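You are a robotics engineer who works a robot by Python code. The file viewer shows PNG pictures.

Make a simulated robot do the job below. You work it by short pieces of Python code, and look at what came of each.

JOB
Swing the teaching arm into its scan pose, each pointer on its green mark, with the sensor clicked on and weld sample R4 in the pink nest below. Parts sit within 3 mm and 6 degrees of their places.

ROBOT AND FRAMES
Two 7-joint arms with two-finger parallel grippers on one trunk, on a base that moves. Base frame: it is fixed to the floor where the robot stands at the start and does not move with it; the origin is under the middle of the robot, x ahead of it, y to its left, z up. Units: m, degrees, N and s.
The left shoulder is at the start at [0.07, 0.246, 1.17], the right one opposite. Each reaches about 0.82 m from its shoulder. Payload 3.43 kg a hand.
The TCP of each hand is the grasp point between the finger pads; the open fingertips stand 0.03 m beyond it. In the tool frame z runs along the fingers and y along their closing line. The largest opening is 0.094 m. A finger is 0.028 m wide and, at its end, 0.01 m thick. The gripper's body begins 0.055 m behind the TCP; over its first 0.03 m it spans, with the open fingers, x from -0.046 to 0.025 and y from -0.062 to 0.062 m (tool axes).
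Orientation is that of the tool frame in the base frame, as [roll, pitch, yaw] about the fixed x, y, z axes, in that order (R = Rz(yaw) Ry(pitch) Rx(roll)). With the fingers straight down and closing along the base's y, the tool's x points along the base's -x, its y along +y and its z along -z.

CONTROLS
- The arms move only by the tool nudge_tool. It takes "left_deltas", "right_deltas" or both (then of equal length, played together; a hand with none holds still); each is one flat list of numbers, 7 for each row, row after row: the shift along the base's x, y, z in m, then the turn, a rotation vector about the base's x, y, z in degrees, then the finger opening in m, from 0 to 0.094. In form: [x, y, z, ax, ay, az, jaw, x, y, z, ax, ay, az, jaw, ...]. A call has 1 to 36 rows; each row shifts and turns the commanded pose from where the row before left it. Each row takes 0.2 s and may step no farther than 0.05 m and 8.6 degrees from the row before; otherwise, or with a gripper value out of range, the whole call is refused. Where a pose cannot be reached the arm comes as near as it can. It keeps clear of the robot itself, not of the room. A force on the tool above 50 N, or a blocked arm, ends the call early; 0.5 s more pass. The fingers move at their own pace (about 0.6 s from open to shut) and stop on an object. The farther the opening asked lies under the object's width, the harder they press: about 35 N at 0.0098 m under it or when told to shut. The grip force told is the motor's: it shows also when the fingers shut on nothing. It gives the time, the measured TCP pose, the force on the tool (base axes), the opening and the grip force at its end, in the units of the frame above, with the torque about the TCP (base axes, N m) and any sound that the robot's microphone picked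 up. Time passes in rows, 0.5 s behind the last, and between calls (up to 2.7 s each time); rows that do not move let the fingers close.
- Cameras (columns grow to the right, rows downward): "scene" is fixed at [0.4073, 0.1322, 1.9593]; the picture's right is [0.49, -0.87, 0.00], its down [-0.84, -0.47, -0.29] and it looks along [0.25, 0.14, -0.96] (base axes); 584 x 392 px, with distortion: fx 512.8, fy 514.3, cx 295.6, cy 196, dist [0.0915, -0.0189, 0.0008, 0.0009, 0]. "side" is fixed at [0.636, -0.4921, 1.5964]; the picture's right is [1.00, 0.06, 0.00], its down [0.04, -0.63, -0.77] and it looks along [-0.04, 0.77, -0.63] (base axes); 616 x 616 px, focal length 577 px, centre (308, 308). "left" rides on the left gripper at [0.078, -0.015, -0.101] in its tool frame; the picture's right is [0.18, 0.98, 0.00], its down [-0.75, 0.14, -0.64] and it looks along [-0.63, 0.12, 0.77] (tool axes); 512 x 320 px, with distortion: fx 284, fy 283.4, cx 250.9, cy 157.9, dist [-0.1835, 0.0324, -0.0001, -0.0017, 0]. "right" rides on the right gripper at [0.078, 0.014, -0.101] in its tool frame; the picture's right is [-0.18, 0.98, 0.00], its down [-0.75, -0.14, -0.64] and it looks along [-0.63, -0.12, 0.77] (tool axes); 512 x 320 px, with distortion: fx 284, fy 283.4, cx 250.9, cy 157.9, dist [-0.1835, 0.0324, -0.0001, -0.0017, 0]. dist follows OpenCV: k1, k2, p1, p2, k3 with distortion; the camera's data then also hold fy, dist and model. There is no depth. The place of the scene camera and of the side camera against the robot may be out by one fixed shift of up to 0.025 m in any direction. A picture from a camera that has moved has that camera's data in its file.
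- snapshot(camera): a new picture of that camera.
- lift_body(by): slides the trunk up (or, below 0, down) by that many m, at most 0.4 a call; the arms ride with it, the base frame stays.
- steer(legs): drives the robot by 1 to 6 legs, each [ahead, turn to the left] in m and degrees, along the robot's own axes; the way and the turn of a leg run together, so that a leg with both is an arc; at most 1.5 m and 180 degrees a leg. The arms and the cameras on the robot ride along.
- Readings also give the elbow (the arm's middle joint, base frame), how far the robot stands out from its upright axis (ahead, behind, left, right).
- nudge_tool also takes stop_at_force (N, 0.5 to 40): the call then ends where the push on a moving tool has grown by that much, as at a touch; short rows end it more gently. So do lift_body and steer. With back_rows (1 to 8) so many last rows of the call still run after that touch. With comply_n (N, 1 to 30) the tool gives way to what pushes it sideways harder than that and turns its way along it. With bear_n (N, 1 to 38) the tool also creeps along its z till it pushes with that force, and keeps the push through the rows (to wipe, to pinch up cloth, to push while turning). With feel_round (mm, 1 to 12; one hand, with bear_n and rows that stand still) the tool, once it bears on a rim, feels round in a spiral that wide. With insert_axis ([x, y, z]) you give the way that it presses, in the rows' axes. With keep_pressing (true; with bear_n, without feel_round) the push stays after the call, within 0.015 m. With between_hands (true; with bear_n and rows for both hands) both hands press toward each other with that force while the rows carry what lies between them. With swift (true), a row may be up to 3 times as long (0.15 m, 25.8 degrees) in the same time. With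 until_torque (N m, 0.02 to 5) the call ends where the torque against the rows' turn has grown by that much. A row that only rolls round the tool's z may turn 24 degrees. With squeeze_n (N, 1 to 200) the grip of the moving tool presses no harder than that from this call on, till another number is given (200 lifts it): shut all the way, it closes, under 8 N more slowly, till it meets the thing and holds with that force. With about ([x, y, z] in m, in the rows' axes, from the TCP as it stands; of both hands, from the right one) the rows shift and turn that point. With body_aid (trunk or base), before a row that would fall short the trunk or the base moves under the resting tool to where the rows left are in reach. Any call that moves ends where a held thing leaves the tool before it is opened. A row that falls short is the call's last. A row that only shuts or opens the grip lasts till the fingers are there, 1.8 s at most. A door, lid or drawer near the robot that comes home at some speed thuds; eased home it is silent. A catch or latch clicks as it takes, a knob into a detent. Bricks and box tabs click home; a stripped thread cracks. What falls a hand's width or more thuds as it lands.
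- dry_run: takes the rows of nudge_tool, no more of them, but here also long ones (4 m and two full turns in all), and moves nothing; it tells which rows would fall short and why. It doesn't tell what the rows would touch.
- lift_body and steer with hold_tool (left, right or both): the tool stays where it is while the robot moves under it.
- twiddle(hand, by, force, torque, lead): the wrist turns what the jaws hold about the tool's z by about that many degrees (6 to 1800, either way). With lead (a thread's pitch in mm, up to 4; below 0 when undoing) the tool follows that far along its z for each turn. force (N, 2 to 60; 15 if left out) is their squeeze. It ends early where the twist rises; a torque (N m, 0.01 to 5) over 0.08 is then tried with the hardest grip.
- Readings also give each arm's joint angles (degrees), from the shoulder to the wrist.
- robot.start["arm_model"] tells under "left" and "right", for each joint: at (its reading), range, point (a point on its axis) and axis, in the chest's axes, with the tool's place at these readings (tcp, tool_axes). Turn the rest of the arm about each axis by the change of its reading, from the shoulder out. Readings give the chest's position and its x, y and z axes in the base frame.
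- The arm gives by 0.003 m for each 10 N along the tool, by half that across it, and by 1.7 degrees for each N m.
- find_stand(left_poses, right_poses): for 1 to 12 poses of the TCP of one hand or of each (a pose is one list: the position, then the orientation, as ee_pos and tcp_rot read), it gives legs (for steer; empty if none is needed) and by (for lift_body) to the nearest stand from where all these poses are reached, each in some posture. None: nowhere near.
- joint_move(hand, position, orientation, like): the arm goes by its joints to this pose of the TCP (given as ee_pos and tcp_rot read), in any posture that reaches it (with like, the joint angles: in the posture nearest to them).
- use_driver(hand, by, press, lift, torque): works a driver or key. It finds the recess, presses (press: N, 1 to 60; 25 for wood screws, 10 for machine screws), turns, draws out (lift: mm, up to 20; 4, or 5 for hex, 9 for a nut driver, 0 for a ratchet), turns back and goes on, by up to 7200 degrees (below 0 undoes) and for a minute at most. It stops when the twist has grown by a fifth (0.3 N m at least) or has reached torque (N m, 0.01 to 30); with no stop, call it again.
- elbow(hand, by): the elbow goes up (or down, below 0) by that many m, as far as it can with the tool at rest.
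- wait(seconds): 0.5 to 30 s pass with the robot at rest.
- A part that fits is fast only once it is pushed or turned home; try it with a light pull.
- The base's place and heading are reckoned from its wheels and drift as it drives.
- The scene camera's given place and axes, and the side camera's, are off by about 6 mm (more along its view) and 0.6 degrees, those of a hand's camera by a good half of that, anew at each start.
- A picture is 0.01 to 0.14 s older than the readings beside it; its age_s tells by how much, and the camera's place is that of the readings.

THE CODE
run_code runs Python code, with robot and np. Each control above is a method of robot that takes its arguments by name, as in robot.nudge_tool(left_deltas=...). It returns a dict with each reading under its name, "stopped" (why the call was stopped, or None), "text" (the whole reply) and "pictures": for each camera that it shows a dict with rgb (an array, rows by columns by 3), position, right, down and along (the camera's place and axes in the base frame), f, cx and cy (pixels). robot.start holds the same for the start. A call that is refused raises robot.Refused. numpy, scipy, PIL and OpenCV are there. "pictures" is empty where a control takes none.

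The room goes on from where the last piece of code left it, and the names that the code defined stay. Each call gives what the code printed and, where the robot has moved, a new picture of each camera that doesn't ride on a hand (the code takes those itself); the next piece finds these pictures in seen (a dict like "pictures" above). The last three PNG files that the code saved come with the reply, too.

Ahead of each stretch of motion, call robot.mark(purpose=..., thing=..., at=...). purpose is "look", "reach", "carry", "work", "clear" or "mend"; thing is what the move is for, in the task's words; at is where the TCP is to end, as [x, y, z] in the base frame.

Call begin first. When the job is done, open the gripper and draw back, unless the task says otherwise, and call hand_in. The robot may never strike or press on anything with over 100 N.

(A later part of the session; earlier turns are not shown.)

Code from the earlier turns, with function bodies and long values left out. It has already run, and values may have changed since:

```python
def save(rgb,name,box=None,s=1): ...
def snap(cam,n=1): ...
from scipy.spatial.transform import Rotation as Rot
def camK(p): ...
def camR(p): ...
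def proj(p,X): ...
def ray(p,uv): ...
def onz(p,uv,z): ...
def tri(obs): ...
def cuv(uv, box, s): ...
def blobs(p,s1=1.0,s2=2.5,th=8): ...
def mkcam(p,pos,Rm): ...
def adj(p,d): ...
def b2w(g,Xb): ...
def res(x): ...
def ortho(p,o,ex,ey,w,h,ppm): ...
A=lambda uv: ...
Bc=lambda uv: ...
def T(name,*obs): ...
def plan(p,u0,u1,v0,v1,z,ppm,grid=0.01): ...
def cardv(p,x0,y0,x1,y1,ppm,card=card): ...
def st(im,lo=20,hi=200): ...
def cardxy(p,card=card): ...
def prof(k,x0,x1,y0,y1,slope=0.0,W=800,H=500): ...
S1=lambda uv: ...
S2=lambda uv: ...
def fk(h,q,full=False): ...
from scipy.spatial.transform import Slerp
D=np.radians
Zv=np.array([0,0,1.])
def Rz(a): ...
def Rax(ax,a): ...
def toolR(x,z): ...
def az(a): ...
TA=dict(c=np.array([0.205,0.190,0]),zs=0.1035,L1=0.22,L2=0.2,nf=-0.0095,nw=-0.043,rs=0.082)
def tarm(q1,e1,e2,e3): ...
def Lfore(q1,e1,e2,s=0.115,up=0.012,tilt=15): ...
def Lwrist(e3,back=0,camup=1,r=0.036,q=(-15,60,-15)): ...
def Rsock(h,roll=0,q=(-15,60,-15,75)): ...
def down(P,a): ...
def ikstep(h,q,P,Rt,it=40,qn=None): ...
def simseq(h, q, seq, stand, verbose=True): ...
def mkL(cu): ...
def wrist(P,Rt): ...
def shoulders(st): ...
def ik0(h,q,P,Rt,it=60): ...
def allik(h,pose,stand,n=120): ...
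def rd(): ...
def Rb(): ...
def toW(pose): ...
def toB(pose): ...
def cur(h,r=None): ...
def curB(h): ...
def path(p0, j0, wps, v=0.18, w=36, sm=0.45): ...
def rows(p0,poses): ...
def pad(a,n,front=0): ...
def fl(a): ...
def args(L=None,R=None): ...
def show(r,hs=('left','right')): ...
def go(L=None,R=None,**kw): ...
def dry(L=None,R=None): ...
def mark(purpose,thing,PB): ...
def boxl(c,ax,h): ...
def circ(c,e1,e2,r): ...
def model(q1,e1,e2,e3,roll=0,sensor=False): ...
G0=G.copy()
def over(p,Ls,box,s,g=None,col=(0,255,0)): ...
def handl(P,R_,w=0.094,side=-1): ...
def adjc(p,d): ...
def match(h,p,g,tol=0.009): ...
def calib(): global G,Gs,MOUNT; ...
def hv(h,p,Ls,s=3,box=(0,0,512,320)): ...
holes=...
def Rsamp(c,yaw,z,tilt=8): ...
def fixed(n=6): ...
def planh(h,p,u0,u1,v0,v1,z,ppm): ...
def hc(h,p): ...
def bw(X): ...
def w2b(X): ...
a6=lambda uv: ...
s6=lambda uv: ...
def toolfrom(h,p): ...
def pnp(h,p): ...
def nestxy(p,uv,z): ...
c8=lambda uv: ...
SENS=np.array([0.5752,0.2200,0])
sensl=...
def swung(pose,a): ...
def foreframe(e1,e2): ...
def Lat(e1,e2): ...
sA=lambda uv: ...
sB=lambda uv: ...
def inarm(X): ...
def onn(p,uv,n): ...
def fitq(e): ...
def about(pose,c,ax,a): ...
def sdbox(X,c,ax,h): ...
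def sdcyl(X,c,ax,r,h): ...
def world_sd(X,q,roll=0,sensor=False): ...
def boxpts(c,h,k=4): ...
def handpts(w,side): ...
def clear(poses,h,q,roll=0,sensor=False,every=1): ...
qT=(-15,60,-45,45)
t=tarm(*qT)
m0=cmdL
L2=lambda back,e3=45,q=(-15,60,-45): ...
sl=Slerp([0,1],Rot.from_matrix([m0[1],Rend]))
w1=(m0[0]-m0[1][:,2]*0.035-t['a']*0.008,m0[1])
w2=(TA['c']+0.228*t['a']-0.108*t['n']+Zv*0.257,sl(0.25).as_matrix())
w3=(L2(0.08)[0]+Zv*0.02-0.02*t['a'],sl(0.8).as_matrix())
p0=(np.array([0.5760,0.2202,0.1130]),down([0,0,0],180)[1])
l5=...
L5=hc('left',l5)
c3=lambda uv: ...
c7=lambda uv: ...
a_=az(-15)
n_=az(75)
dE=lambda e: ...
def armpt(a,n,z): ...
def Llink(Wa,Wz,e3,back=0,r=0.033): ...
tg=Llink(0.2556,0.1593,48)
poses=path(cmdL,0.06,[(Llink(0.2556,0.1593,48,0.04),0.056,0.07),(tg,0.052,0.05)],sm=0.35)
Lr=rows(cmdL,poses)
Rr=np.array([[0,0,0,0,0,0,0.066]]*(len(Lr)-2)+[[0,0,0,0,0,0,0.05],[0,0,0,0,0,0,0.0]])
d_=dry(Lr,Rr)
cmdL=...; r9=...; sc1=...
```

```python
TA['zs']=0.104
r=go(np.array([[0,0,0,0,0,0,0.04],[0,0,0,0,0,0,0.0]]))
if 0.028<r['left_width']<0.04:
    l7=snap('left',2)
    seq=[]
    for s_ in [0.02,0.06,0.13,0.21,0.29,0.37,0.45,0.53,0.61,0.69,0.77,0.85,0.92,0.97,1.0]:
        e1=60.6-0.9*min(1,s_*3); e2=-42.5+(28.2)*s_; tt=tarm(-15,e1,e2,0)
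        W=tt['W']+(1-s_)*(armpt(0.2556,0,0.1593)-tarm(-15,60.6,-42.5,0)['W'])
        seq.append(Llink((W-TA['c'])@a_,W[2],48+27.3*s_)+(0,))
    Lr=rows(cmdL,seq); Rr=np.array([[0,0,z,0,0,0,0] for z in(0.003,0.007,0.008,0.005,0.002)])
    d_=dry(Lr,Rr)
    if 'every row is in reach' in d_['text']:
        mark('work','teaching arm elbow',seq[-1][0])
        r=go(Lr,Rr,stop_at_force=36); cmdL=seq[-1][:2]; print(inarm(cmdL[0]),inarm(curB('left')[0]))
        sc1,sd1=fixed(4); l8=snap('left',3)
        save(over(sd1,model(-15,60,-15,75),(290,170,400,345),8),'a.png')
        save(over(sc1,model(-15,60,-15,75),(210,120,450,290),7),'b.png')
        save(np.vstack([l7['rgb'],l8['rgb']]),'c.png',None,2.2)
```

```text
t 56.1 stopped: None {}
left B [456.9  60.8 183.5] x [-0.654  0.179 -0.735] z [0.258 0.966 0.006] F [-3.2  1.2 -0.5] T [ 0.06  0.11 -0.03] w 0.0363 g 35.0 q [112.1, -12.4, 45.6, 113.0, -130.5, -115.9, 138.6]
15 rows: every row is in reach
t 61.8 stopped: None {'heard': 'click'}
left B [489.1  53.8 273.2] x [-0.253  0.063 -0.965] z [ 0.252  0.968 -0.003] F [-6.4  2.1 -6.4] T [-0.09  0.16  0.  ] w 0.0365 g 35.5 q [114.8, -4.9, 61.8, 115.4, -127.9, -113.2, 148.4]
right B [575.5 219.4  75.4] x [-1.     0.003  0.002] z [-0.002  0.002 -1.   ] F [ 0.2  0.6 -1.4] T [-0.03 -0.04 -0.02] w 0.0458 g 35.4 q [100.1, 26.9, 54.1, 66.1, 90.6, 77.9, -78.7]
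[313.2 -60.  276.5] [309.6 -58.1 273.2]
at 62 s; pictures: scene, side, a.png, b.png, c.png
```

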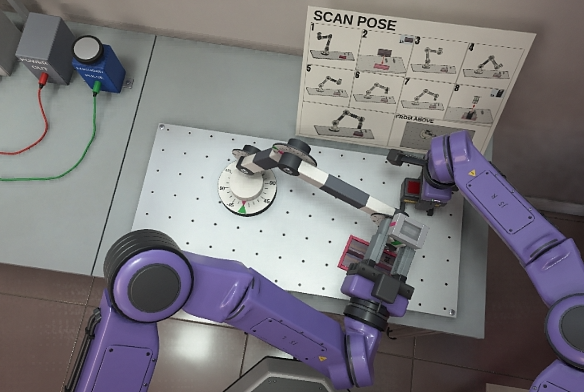

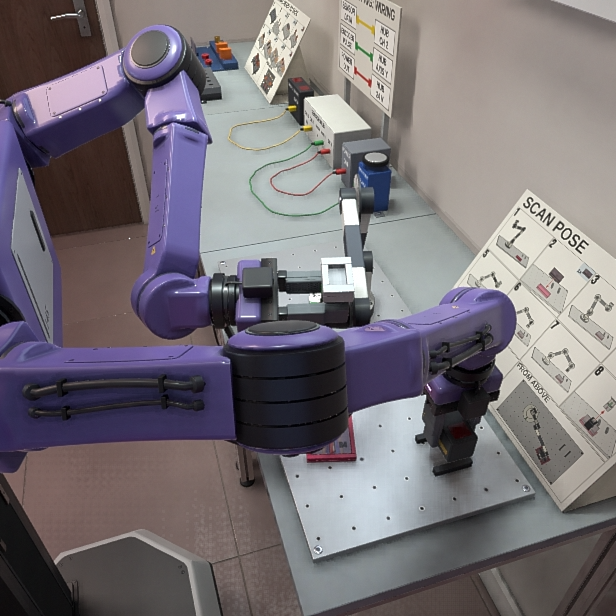

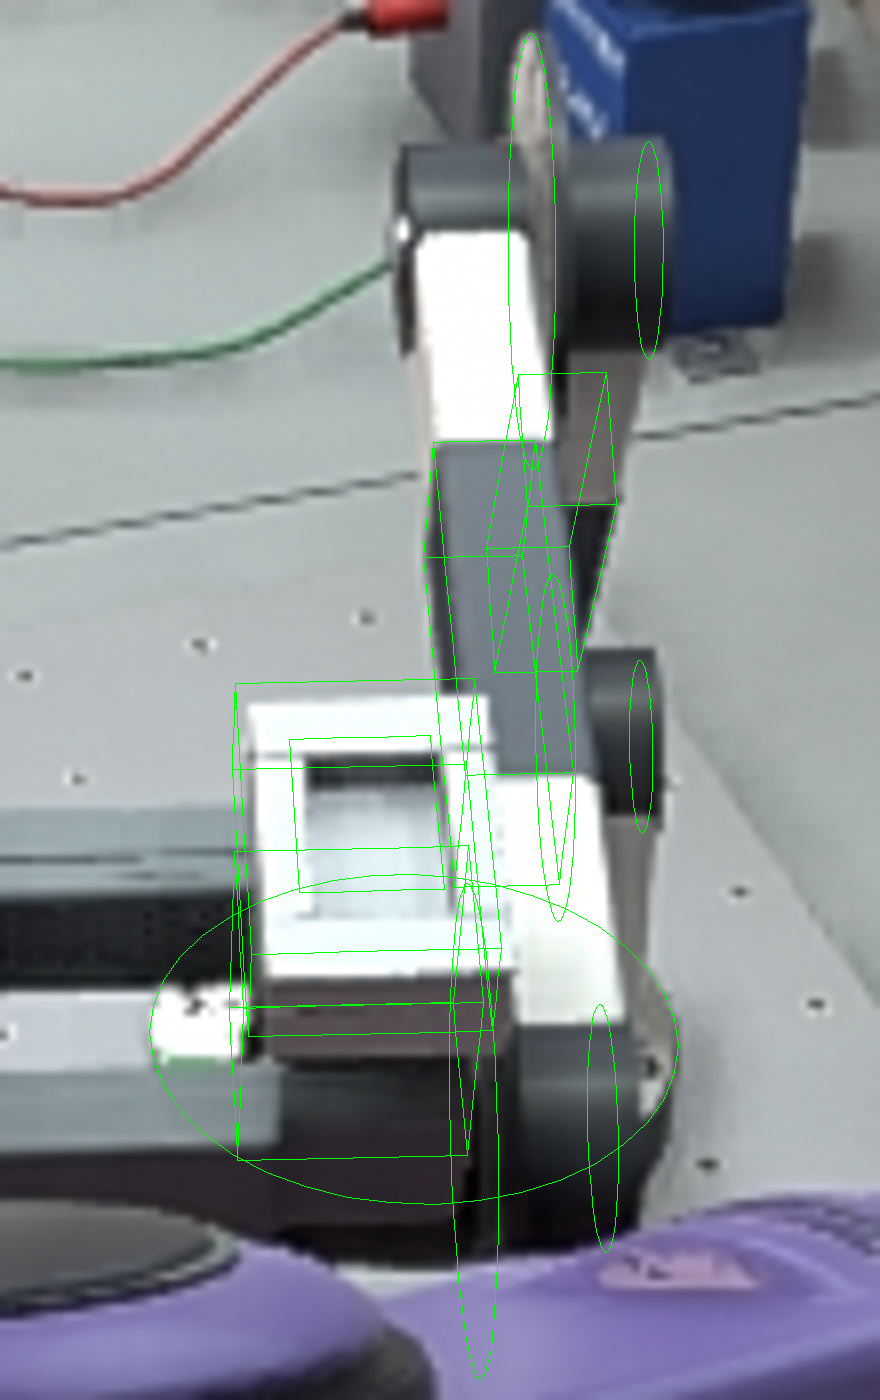

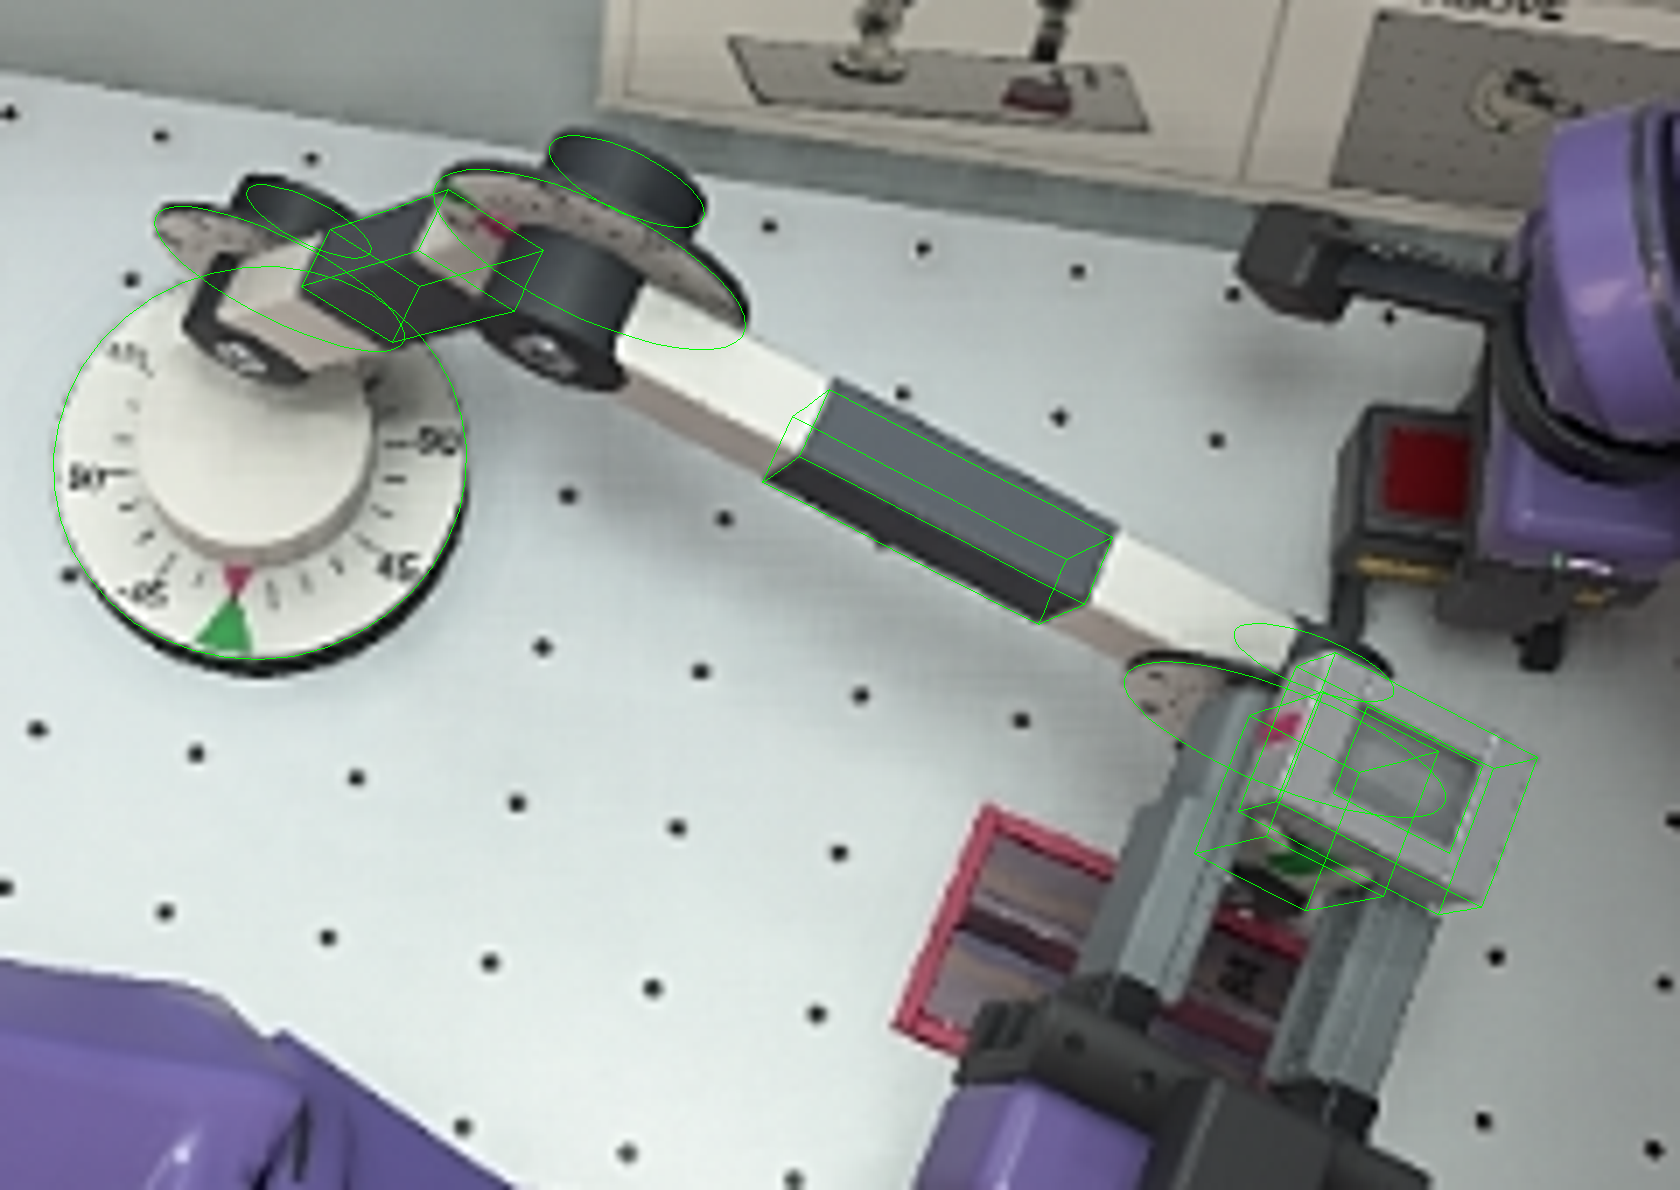

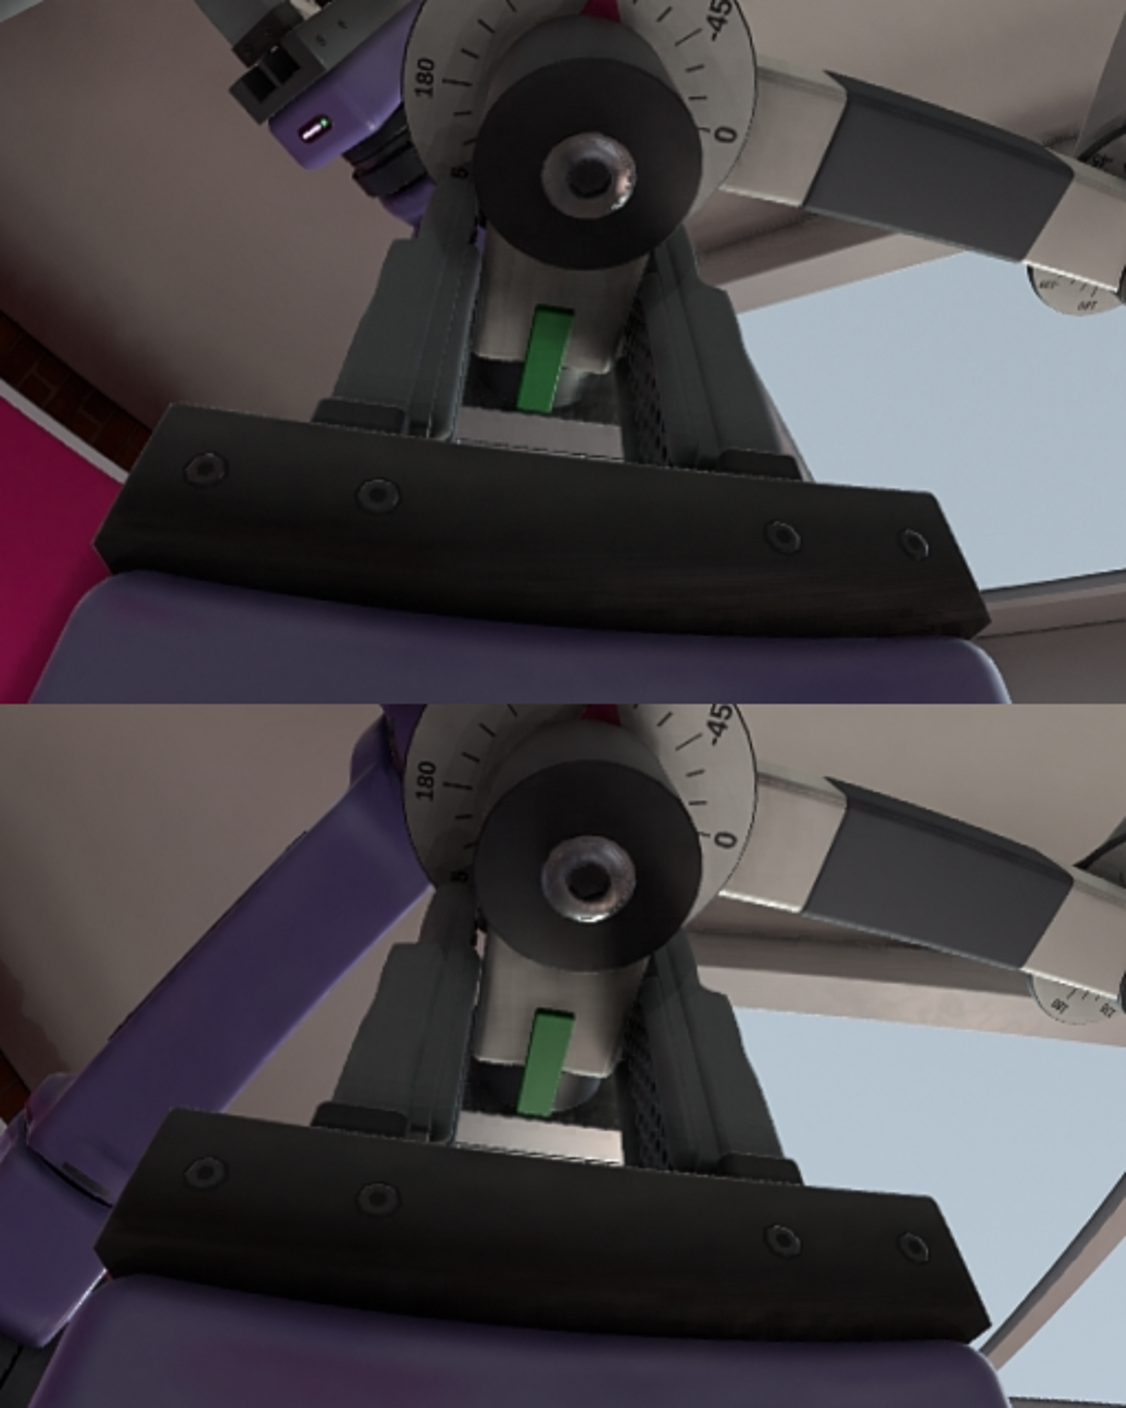

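```python
sc1,sd1=fixed(12)
save(sc1['rgb'],'a.png',(380,205,440,260),20); save(sd1['rgb'],'b.png',(312,248,364,310),20)
r10=snap('right',6); R9=pnp('right',r9); R10=pnp('right',r10)
save(r10['rgb'],'c.png',(150,10,320,215),6)
```

```text
pnp 6 [-0.17  0.61  0.01] [ 0.11 -0.04 -0.  ]
pnp 9 [0.84 0.6  0.23] [ 0.18 -0.04 -0.02]
at 62 s; pictures: a.png, b.png, c.png
```

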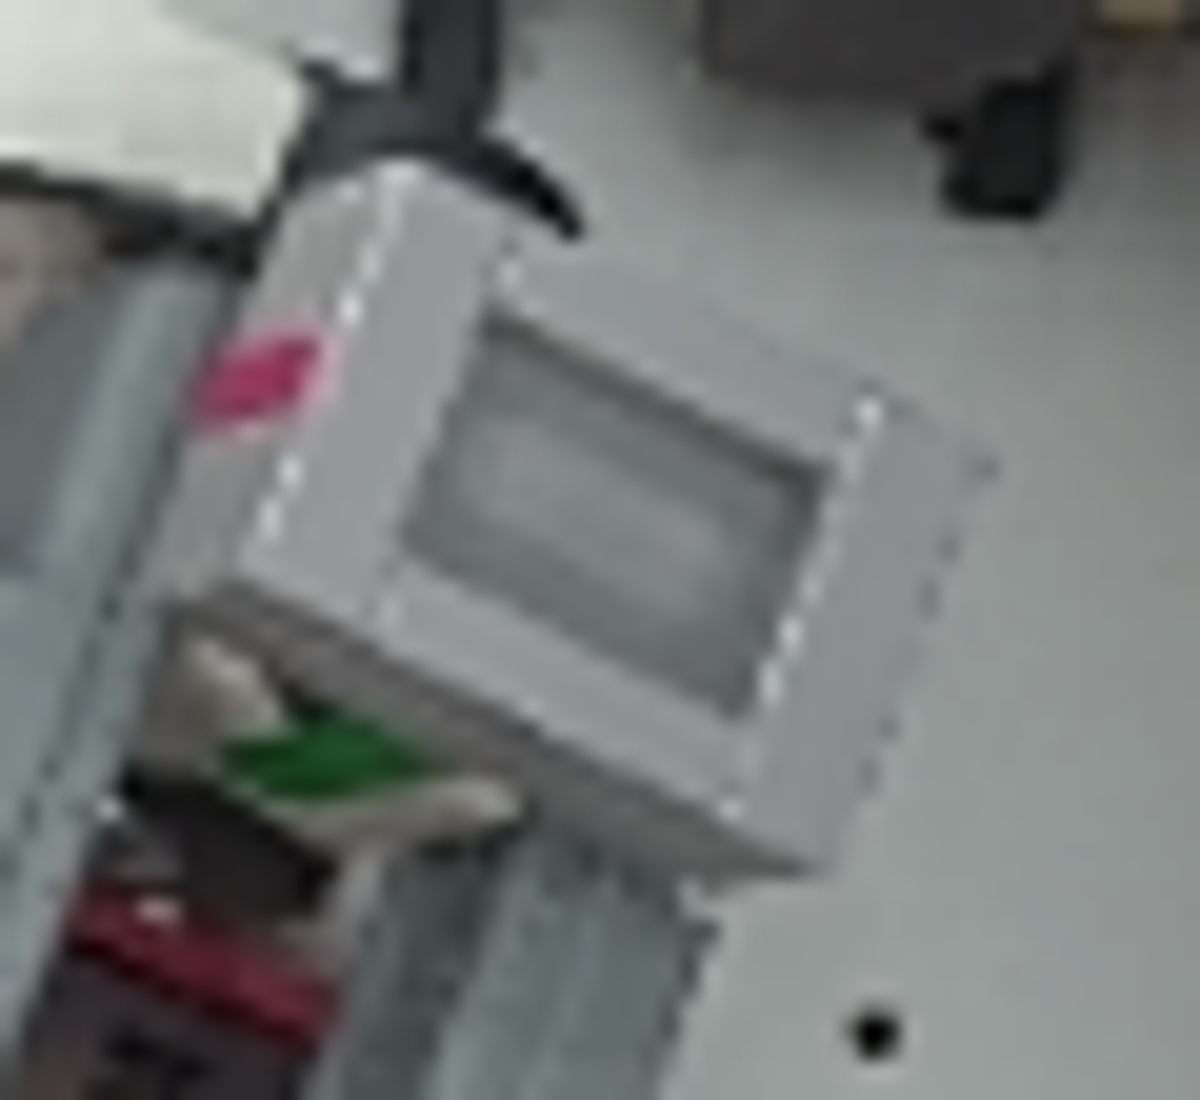

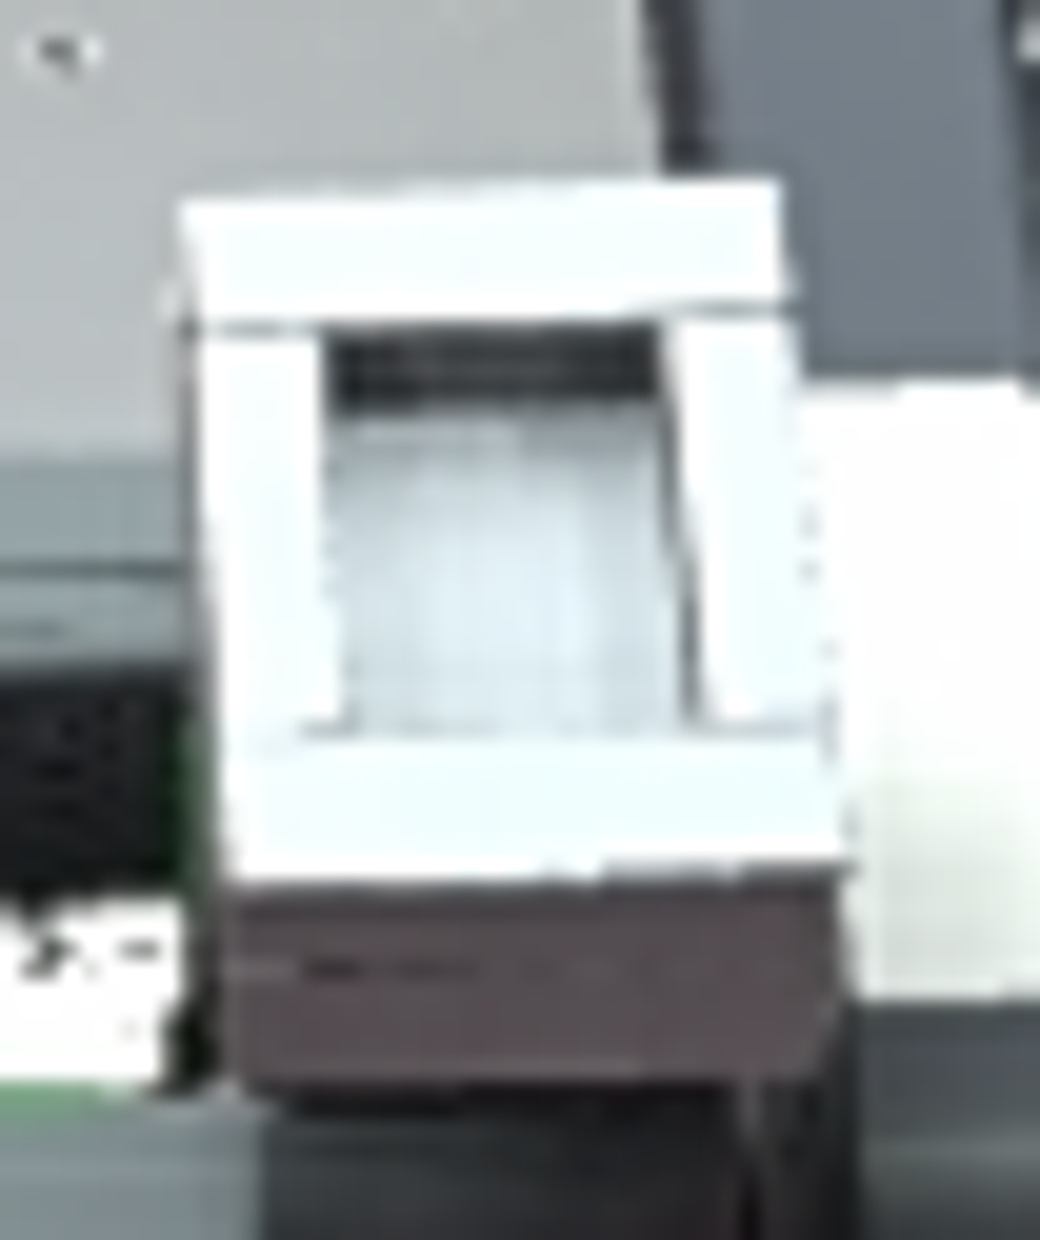

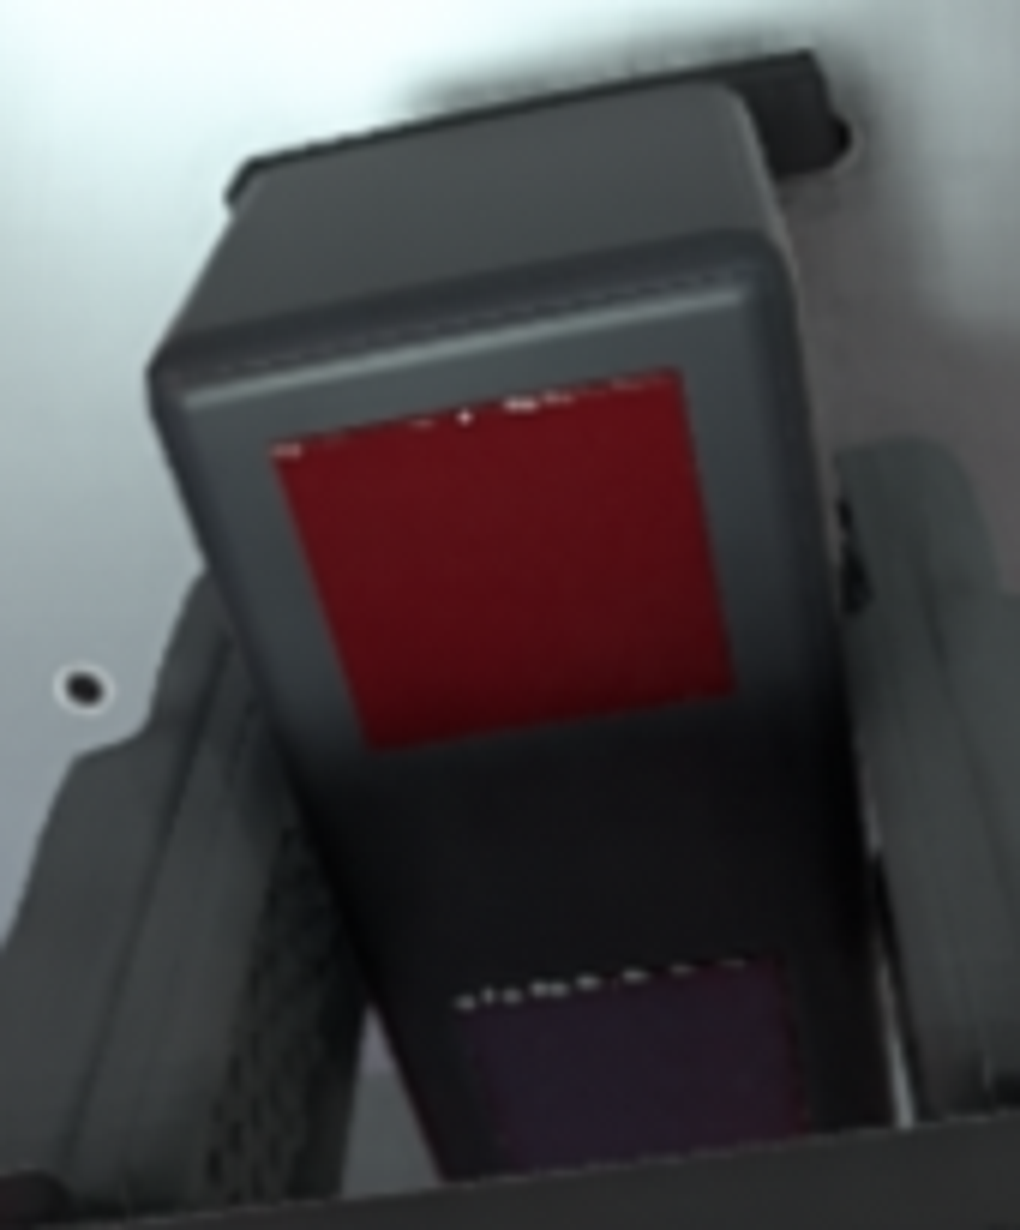

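```python
e1=lambda uv:(sc1,cuv(uv,(380,205),20)); e2=lambda uv:(sd1,cuv(uv,(312,248),20))
Ko=np.array([T('o',e1(a),e2(b)) for a,b in [((232,578),(180,203)),((405,152),(778,178)),((997,462),(852,864)),((828,868),(228,888))]])
Ki=np.array([T('i',e1(a),e2(b)) for a,b in [((394,545),(322,332)),((490,308),(662,320)),((838,470),(705,726)),((742,720),(348,738))]])
for k in list(Ko)+list(Ki): print(inarm(k))
print('centres',inarm(Ko.mean(0)),inarm(Ki.mean(0)),'model',inarm(Rsock(0)[0]))
d=(Ko[2]+Ko[3]-Ko[0]-Ko[1])/2; print('long',np.linalg.norm(d),np.degrees(np.arctan2(d[1],d[0])),np.degrees(np.arcsin(d[2]/np.linalg.norm(d))))
d=(Ko[1]+Ko[2]-Ko[0]-Ko[3])/2; print('short',np.linalg.norm(d),np.degrees(np.arctan2(d[1],d[0])),np.degrees(np.arcsin(d[2]/np.linalg.norm(d))))
# sensor in hand: window corners, seen with the sensor still on its rails
c6=lambda uv:cuv(uv,(150,10),6)
Wc=w2b(onz(R9,[c6(p) for p in[(271,447),(680,368),(736,690),(369,752),(450,1005),(783,952)]],G0[2]+0.0564)); print(Wc*1000)
save(r9['rgb'],'a.png',(150,10,320,215),6)
```

```text
o [0.4782 0.0556 0.3239] [array([ 0. , -0.1]), array([-0.1,  0. ])]
o [0.4877 0.0904 0.3249] [array([ 0. , -0.1]), array([-0.1,  0. ])]
o [0.5367 0.0772 0.3118] [array([ 0.1, -0.2]), array([-0.3,  0.1])]
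o [0.5267 0.0434 0.3107] [array([-0.1,  0.2]), array([ 0.3, -0.1])]
i [0.4903 0.0606 0.3216] [array([ 0., -0.]), array([-0.1,  0. ])]
i [0.4957 0.0801 0.3219] [array([ 0. , -0.1]), array([-0.1,  0. ])]
i [0.5242 0.0734 0.3139] [array([-0.1,  0.2]), array([ 0.3, -0.1])]
i [0.5188 0.0531 0.3135] [array([-0. ,  0.1]), array([ 0.2, -0.1])]
[298.7 -59.1 323.9]
[298.9 -23.  324.9]
[349.6 -23.1 311.8]
[348.7 -58.4 310.7]
[309.1 -51.1 321.6]
[309.2 -30.9 321.9]
[338.5 -30.  313.9]
[338.5 -51.  313.5]
centres [324.  -40.9 317.8] [323.9 -40.7 317.7] model [324.4 -43.  322. ]
long 0.052061668332784174 -14.605184957442198 -14.697678631014924
short 0.035707344602338584 74.15906691412611 1.6385693542765898
[[539.3123 208.6094  56.4   ]
 [539.0879 234.3604  56.4   ]
 [562.6726 234.3283  56.4   ]
 [562.9592 208.4011  56.4   ]
 [587.7288 208.0197  56.4   ]
 [587.0734 234.5419  56.4   ]]
at 62 s; pictures: a.png
```

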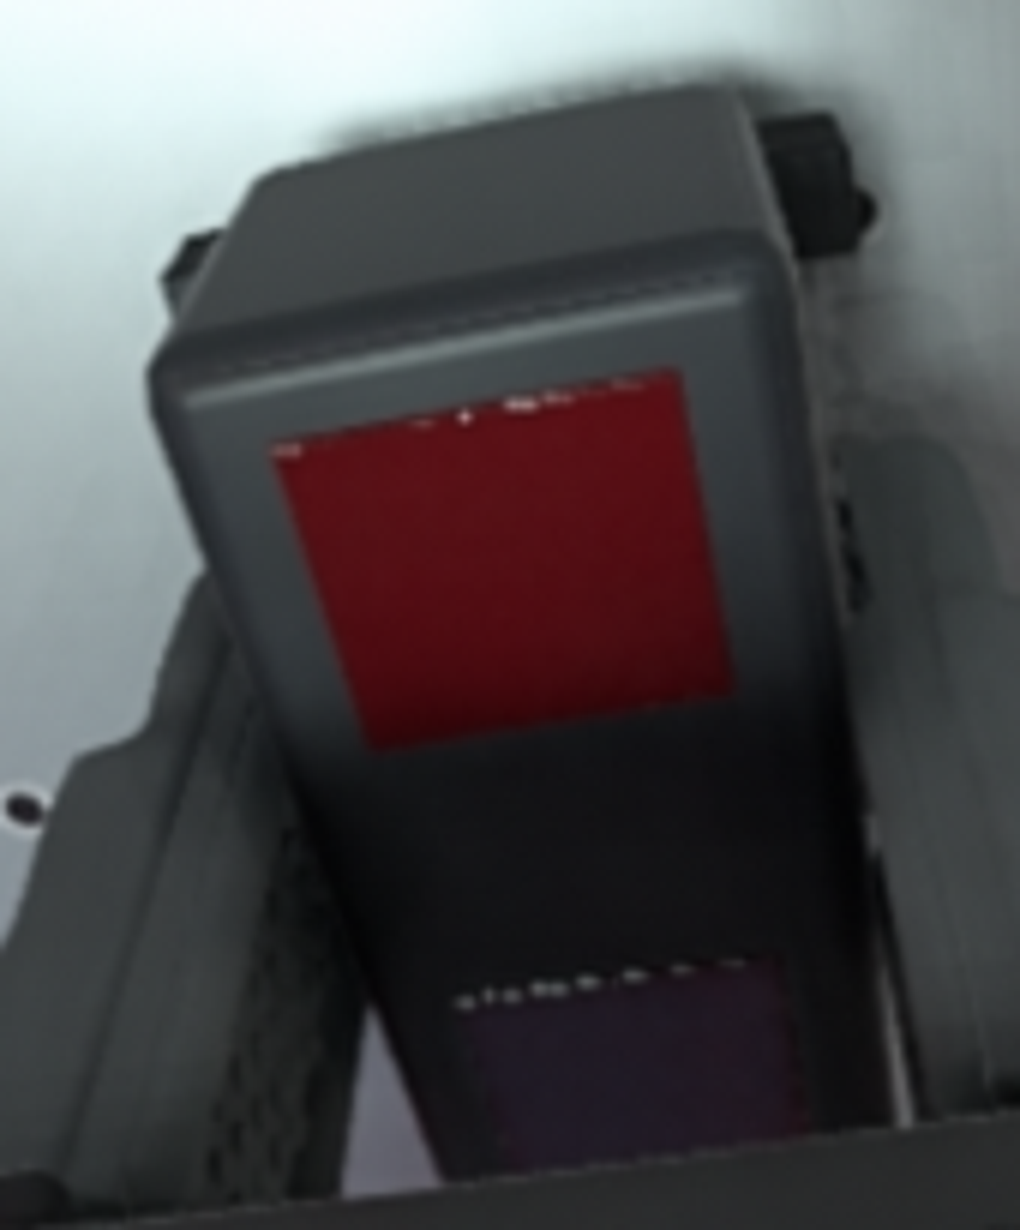

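```python
SK=armpt(0.3240,-0.0408,0.3178); sd3=Rz(0.2)@dE(75.3); sp3=Rz(0.2)@dE(165.3)
def Rins(h,roll=0): 
    R_=Rax(sd3,roll)@toolR(sp3,-sd3); return SK+(0.0375+h)*sd3-0.0004*R_[:,1],R_
cmdR=(np.array([0.5753,0.2204,0.0752]),down([0,0,0],180)[1])
slr=Slerp([0,1],Rot.from_matrix([cmdR[1],Rins(0)[1]]))
wps=[((np.array([0.572,0.195,0.27]),slr(0.45).as_matrix()),0),((np.array([0.555,0.145,0.385]),slr(0.85).as_matrix()),0),(Rins(0.045),0,0.15),(Rins(0.022),0,0.05)]
poses=path(cmdR,0,wps,v=0.2)
qT=(-14.7,60,-15.6,75.3)
clear([(P,R_,0.046) for P,R_,j in poses],'right',qT,every=2)
sp=np.vstack([boxpts([0,0,0.0155],[0.042,0.02,0.022],6),boxpts([0,0,0.042],[0.015,0.01,0.005])])
print([int(min(v.min() for v in world_sd(P+sp@R_.T,qT).values())*1000) for P,R_,j in poses])
Rr=rows(cmdR,poses); d_=dry(R=Rr)
if 'every row is in reach' in d_['text']:
    mark('carry','sensor',Rins(0)[0]); r=go(R=Rr); show(r,['left']); cmdR=poses[-1][:2]; print(cmdR)
    sc1,sd1=fixed(6); r11=snap('right',4); l9=snap('left',3)
    def sensat(P,R_): return boxl(P+R_@[0,0.0004,0.0155],R_.T,[0.042,0.02,0.022])+boxl(P+R_@[0,0.0004,0.0415],R_.T,[0.0145,0.01,0.004])
    sockl=boxl(SK-0.01*sd3,[sd3,np.cross(sd3,sp3),sp3],[0.01,0.018,0.026])
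    save(over(sc1,sensat(*cmdR)+sockl,(360,170,480,280),10),'a.png'); save(over(sd1,sensat(*cmdR)+sockl,(290,190,400,320),9),'b.png')
    save(np.vstack([hv('right',r11,sensat(*cmdR)+model(*qT)+holes,2),hv('left',l9,[],2)]),'c.png')
```

```text
0 [350.  123.9  85. ] ['fing-board 54', 'body-whub 70', 'cam-fore 100', 'wrist-whub 70']
2 [351.1 115.9 146.6] ['fing-whub 81', 'body-whub 51', 'cam-fore 92', 'wrist-whub 75']
4 [352.4 105.8 223.9] ['fing-whub 66', 'body-whub 52', 'cam-fore 103', 'wrist-sock 99']
6 [352.3  86.2 298.5] ['fing-whub 56', 'body-sock 60', 'cam-sock 125', 'wrist-sock 146']
8 [350.1  52.4 365.1] ['fing-sock 47', 'body-sock 105', 'cam-sock 159', 'wrist-sock 200']
10 [347.3   1.9 391.5] ['fing-sock 44', 'body-sock 129', 'cam-sock 171', 'wrist-sock 224']
12 [343.6 -37.7 391.2] ['fing-sock 43', 'body-sock 128', 'cam-sock 170', 'wrist-sock 223']
14 [339.7 -41.1 377.7] ['fing-sock 29', 'body-sock 114', 'cam-sock 157', 'wrist-sock 209']
15 [339.1 -41.1 375.4] ['fing-sock 27', 'body-sock 112', 'cam-sock 154', 'wrist-sock 207']
[37, 62, 98, 84, 76, 69, 58, 61, 54, 43, 31, 29, 26, 19, 12, 10]
16 rows: every row is in reach
t 65.5 stopped: None {'heard': 'click'}
right B [521.1  62.2 375.7] x [-0.936  0.246  0.252] z [-0.244  0.062 -0.968] F [-0.3 -0.1 -1.8] T [-0.   -0.03 -0.02] w 0.0458 g 35.4 q [138.2, 48.7, 65.6, 104.9, 97.9, 98.8, -52.9]
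t 65.5 stopped: None {'heard': 'click'}
left B [489.3  53.9 273.7] x [-0.253  0.068 -0.965] z [0.255 0.967 0.001] F [-6.7  4.1 -5.4] T [-0.02  0.18 -0.23] w 0.0365 g 35.0 q [114.8, -5.0, 61.7, 115.3, -128.1, -113.2, 148.4]
(array([0.5219, 0.0625, 0.3754]), array([[-0.9352,  0.2554, -0.2453],
       [ 0.2471,  0.9668,  0.0648],
       [ 0.2538,  0.    , -0.9673]]))
at 65 s; pictures: scene, side, a.png, b.png, c.png
```

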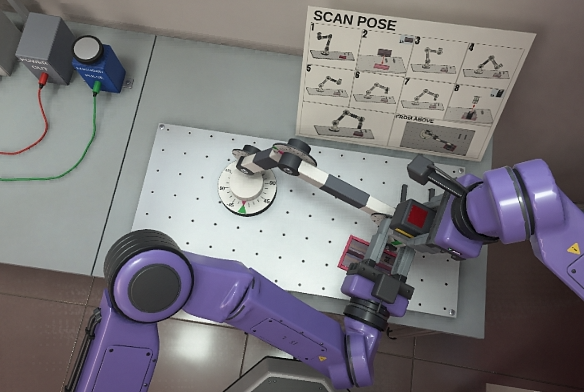

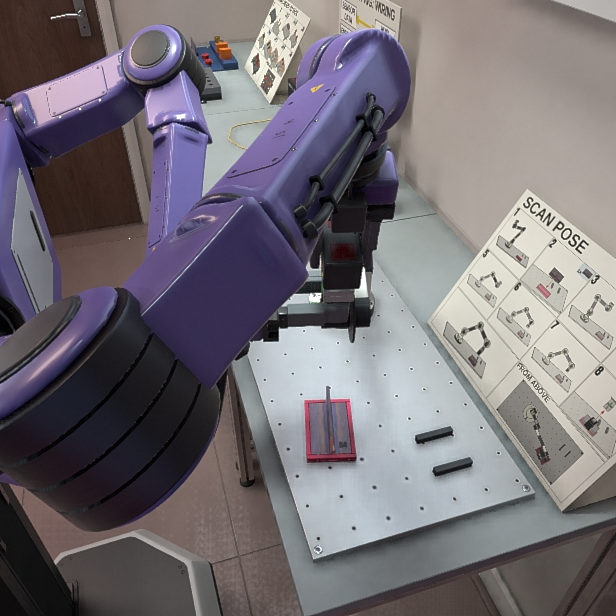

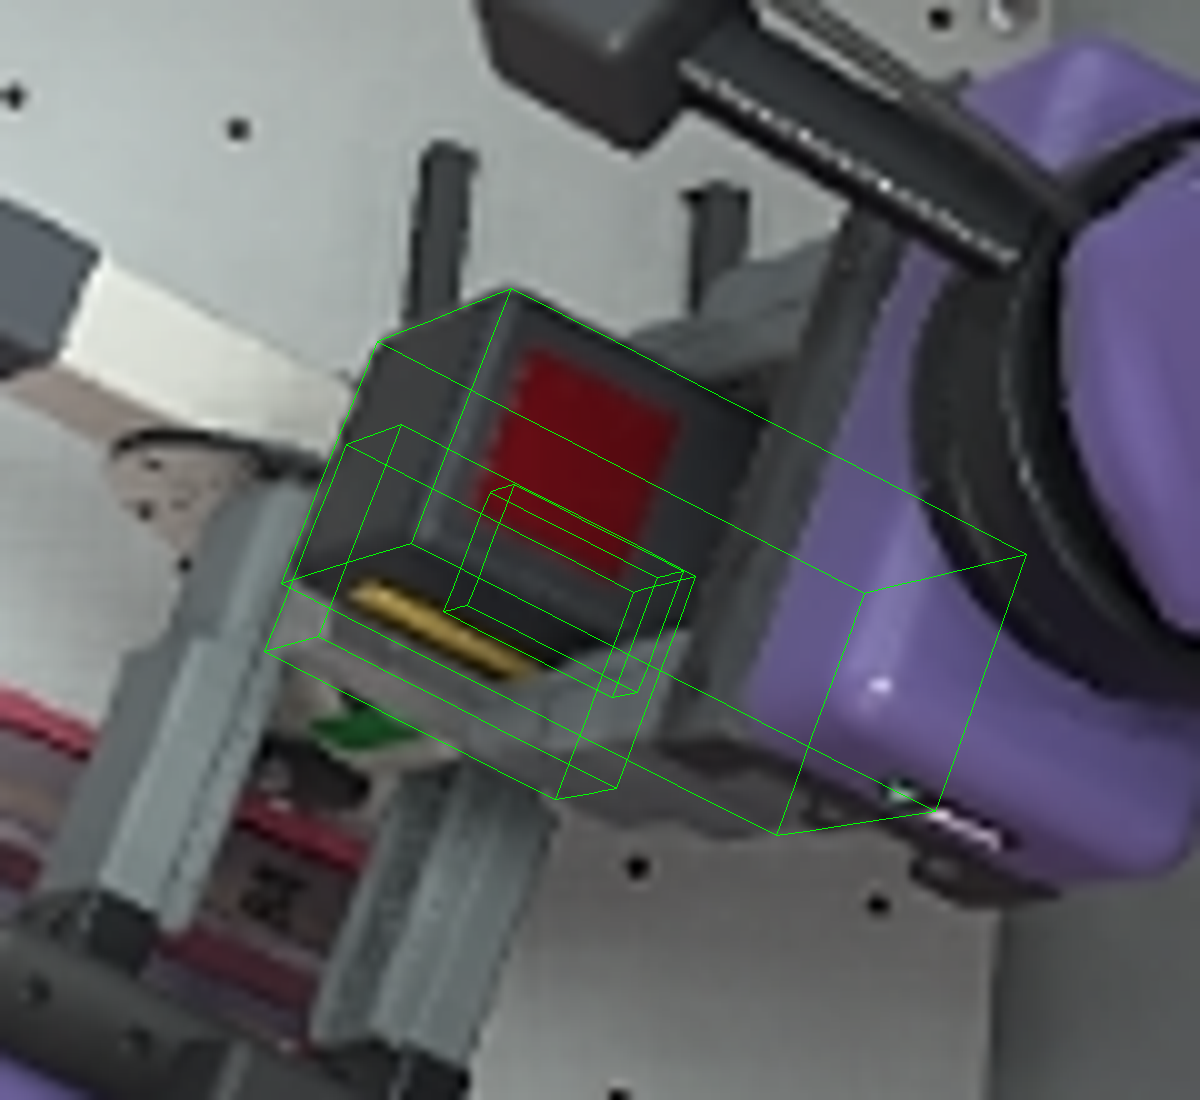

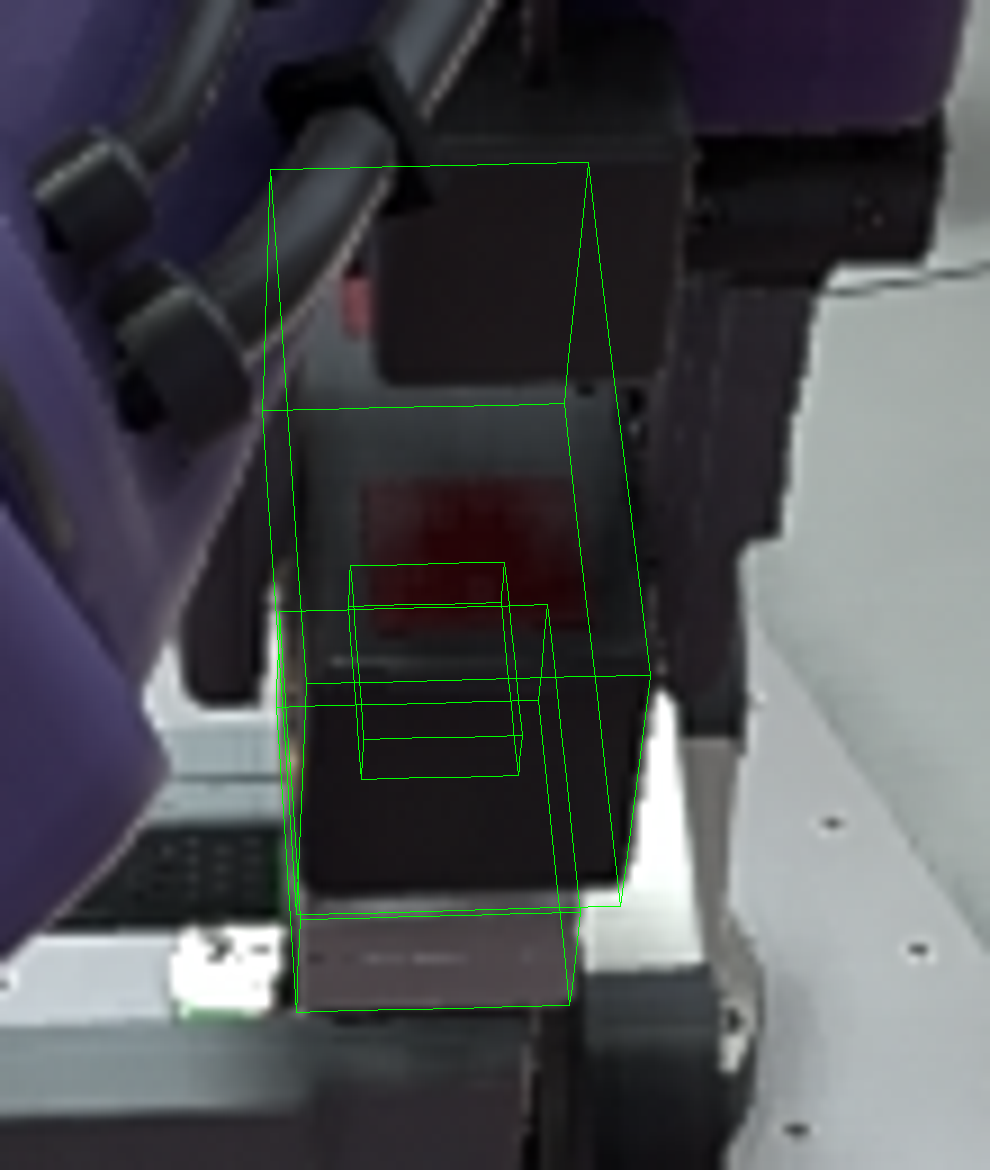

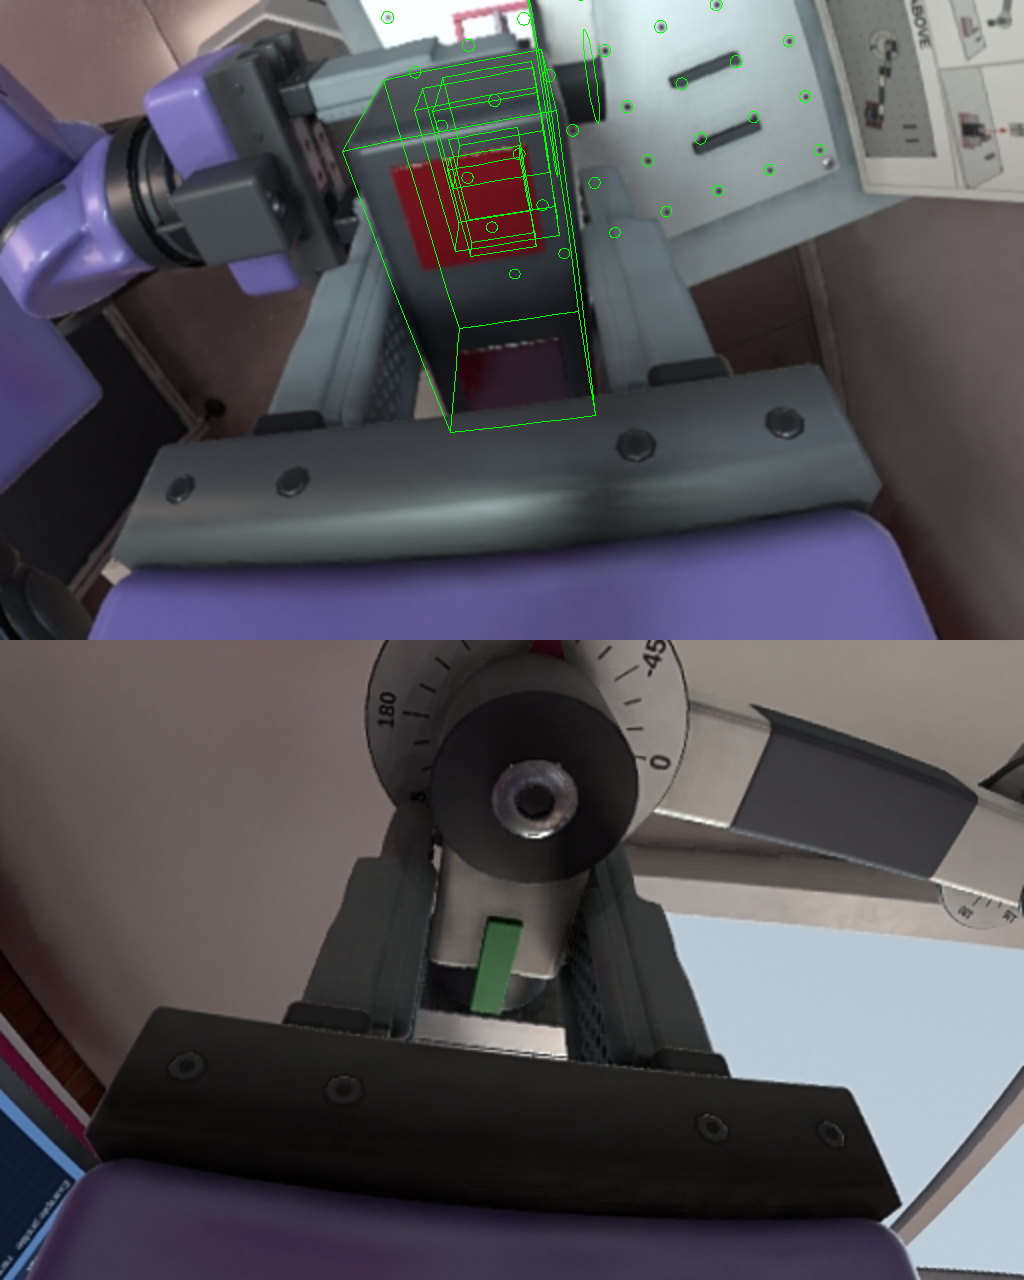

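```python
sc1,sd1=fixed(12)
def wins(P,R_): return [l for s_ in(-1,1) for l in boxl(P+R_@[s_*0.024,0.0004,-0.0064],R_.T,[0.012,0.0131,0])]
g=lambda im:np.clip((im/255.)**0.6*255,0,255)
sc1g=dict(sc1,rgb=g(sc1['rgb'])); sd1g=dict(sd1,rgb=g(sd1['rgb']))
save(over(sc1g,wins(*cmdR)+sockl[:0],(382,192,442,256),20),'a.png'); save(over(sd1g,wins(*cmdR),(315,235,370,308),20),'b.png')
R11=pnp('right',r11)
# sensor windows carried by the right camera's own fix on the board
Xw=bw(Wc); Xc=(Xw-R9['position'])@camR(R9); Xn=w2b(R11['position']+Xc@camR(R11).T)
P,R_=cmdR; print(np.round((Xn-P)@R_*1000,1))
```

```text
pnp 8 [0.1  0.3  0.48] [ 0.03 -0.02 -0.02]
[[ 36.7 -11.6  -7.5]
 [ 37.   14.2  -7.5]
 [ 13.4  14.2  -7.6]
 [ 13.  -11.7  -7.6]
 [-11.7 -12.   -7.8]
 [-11.   14.5  -7.7]]
at 65 s; pictures: a.png, b.png
```

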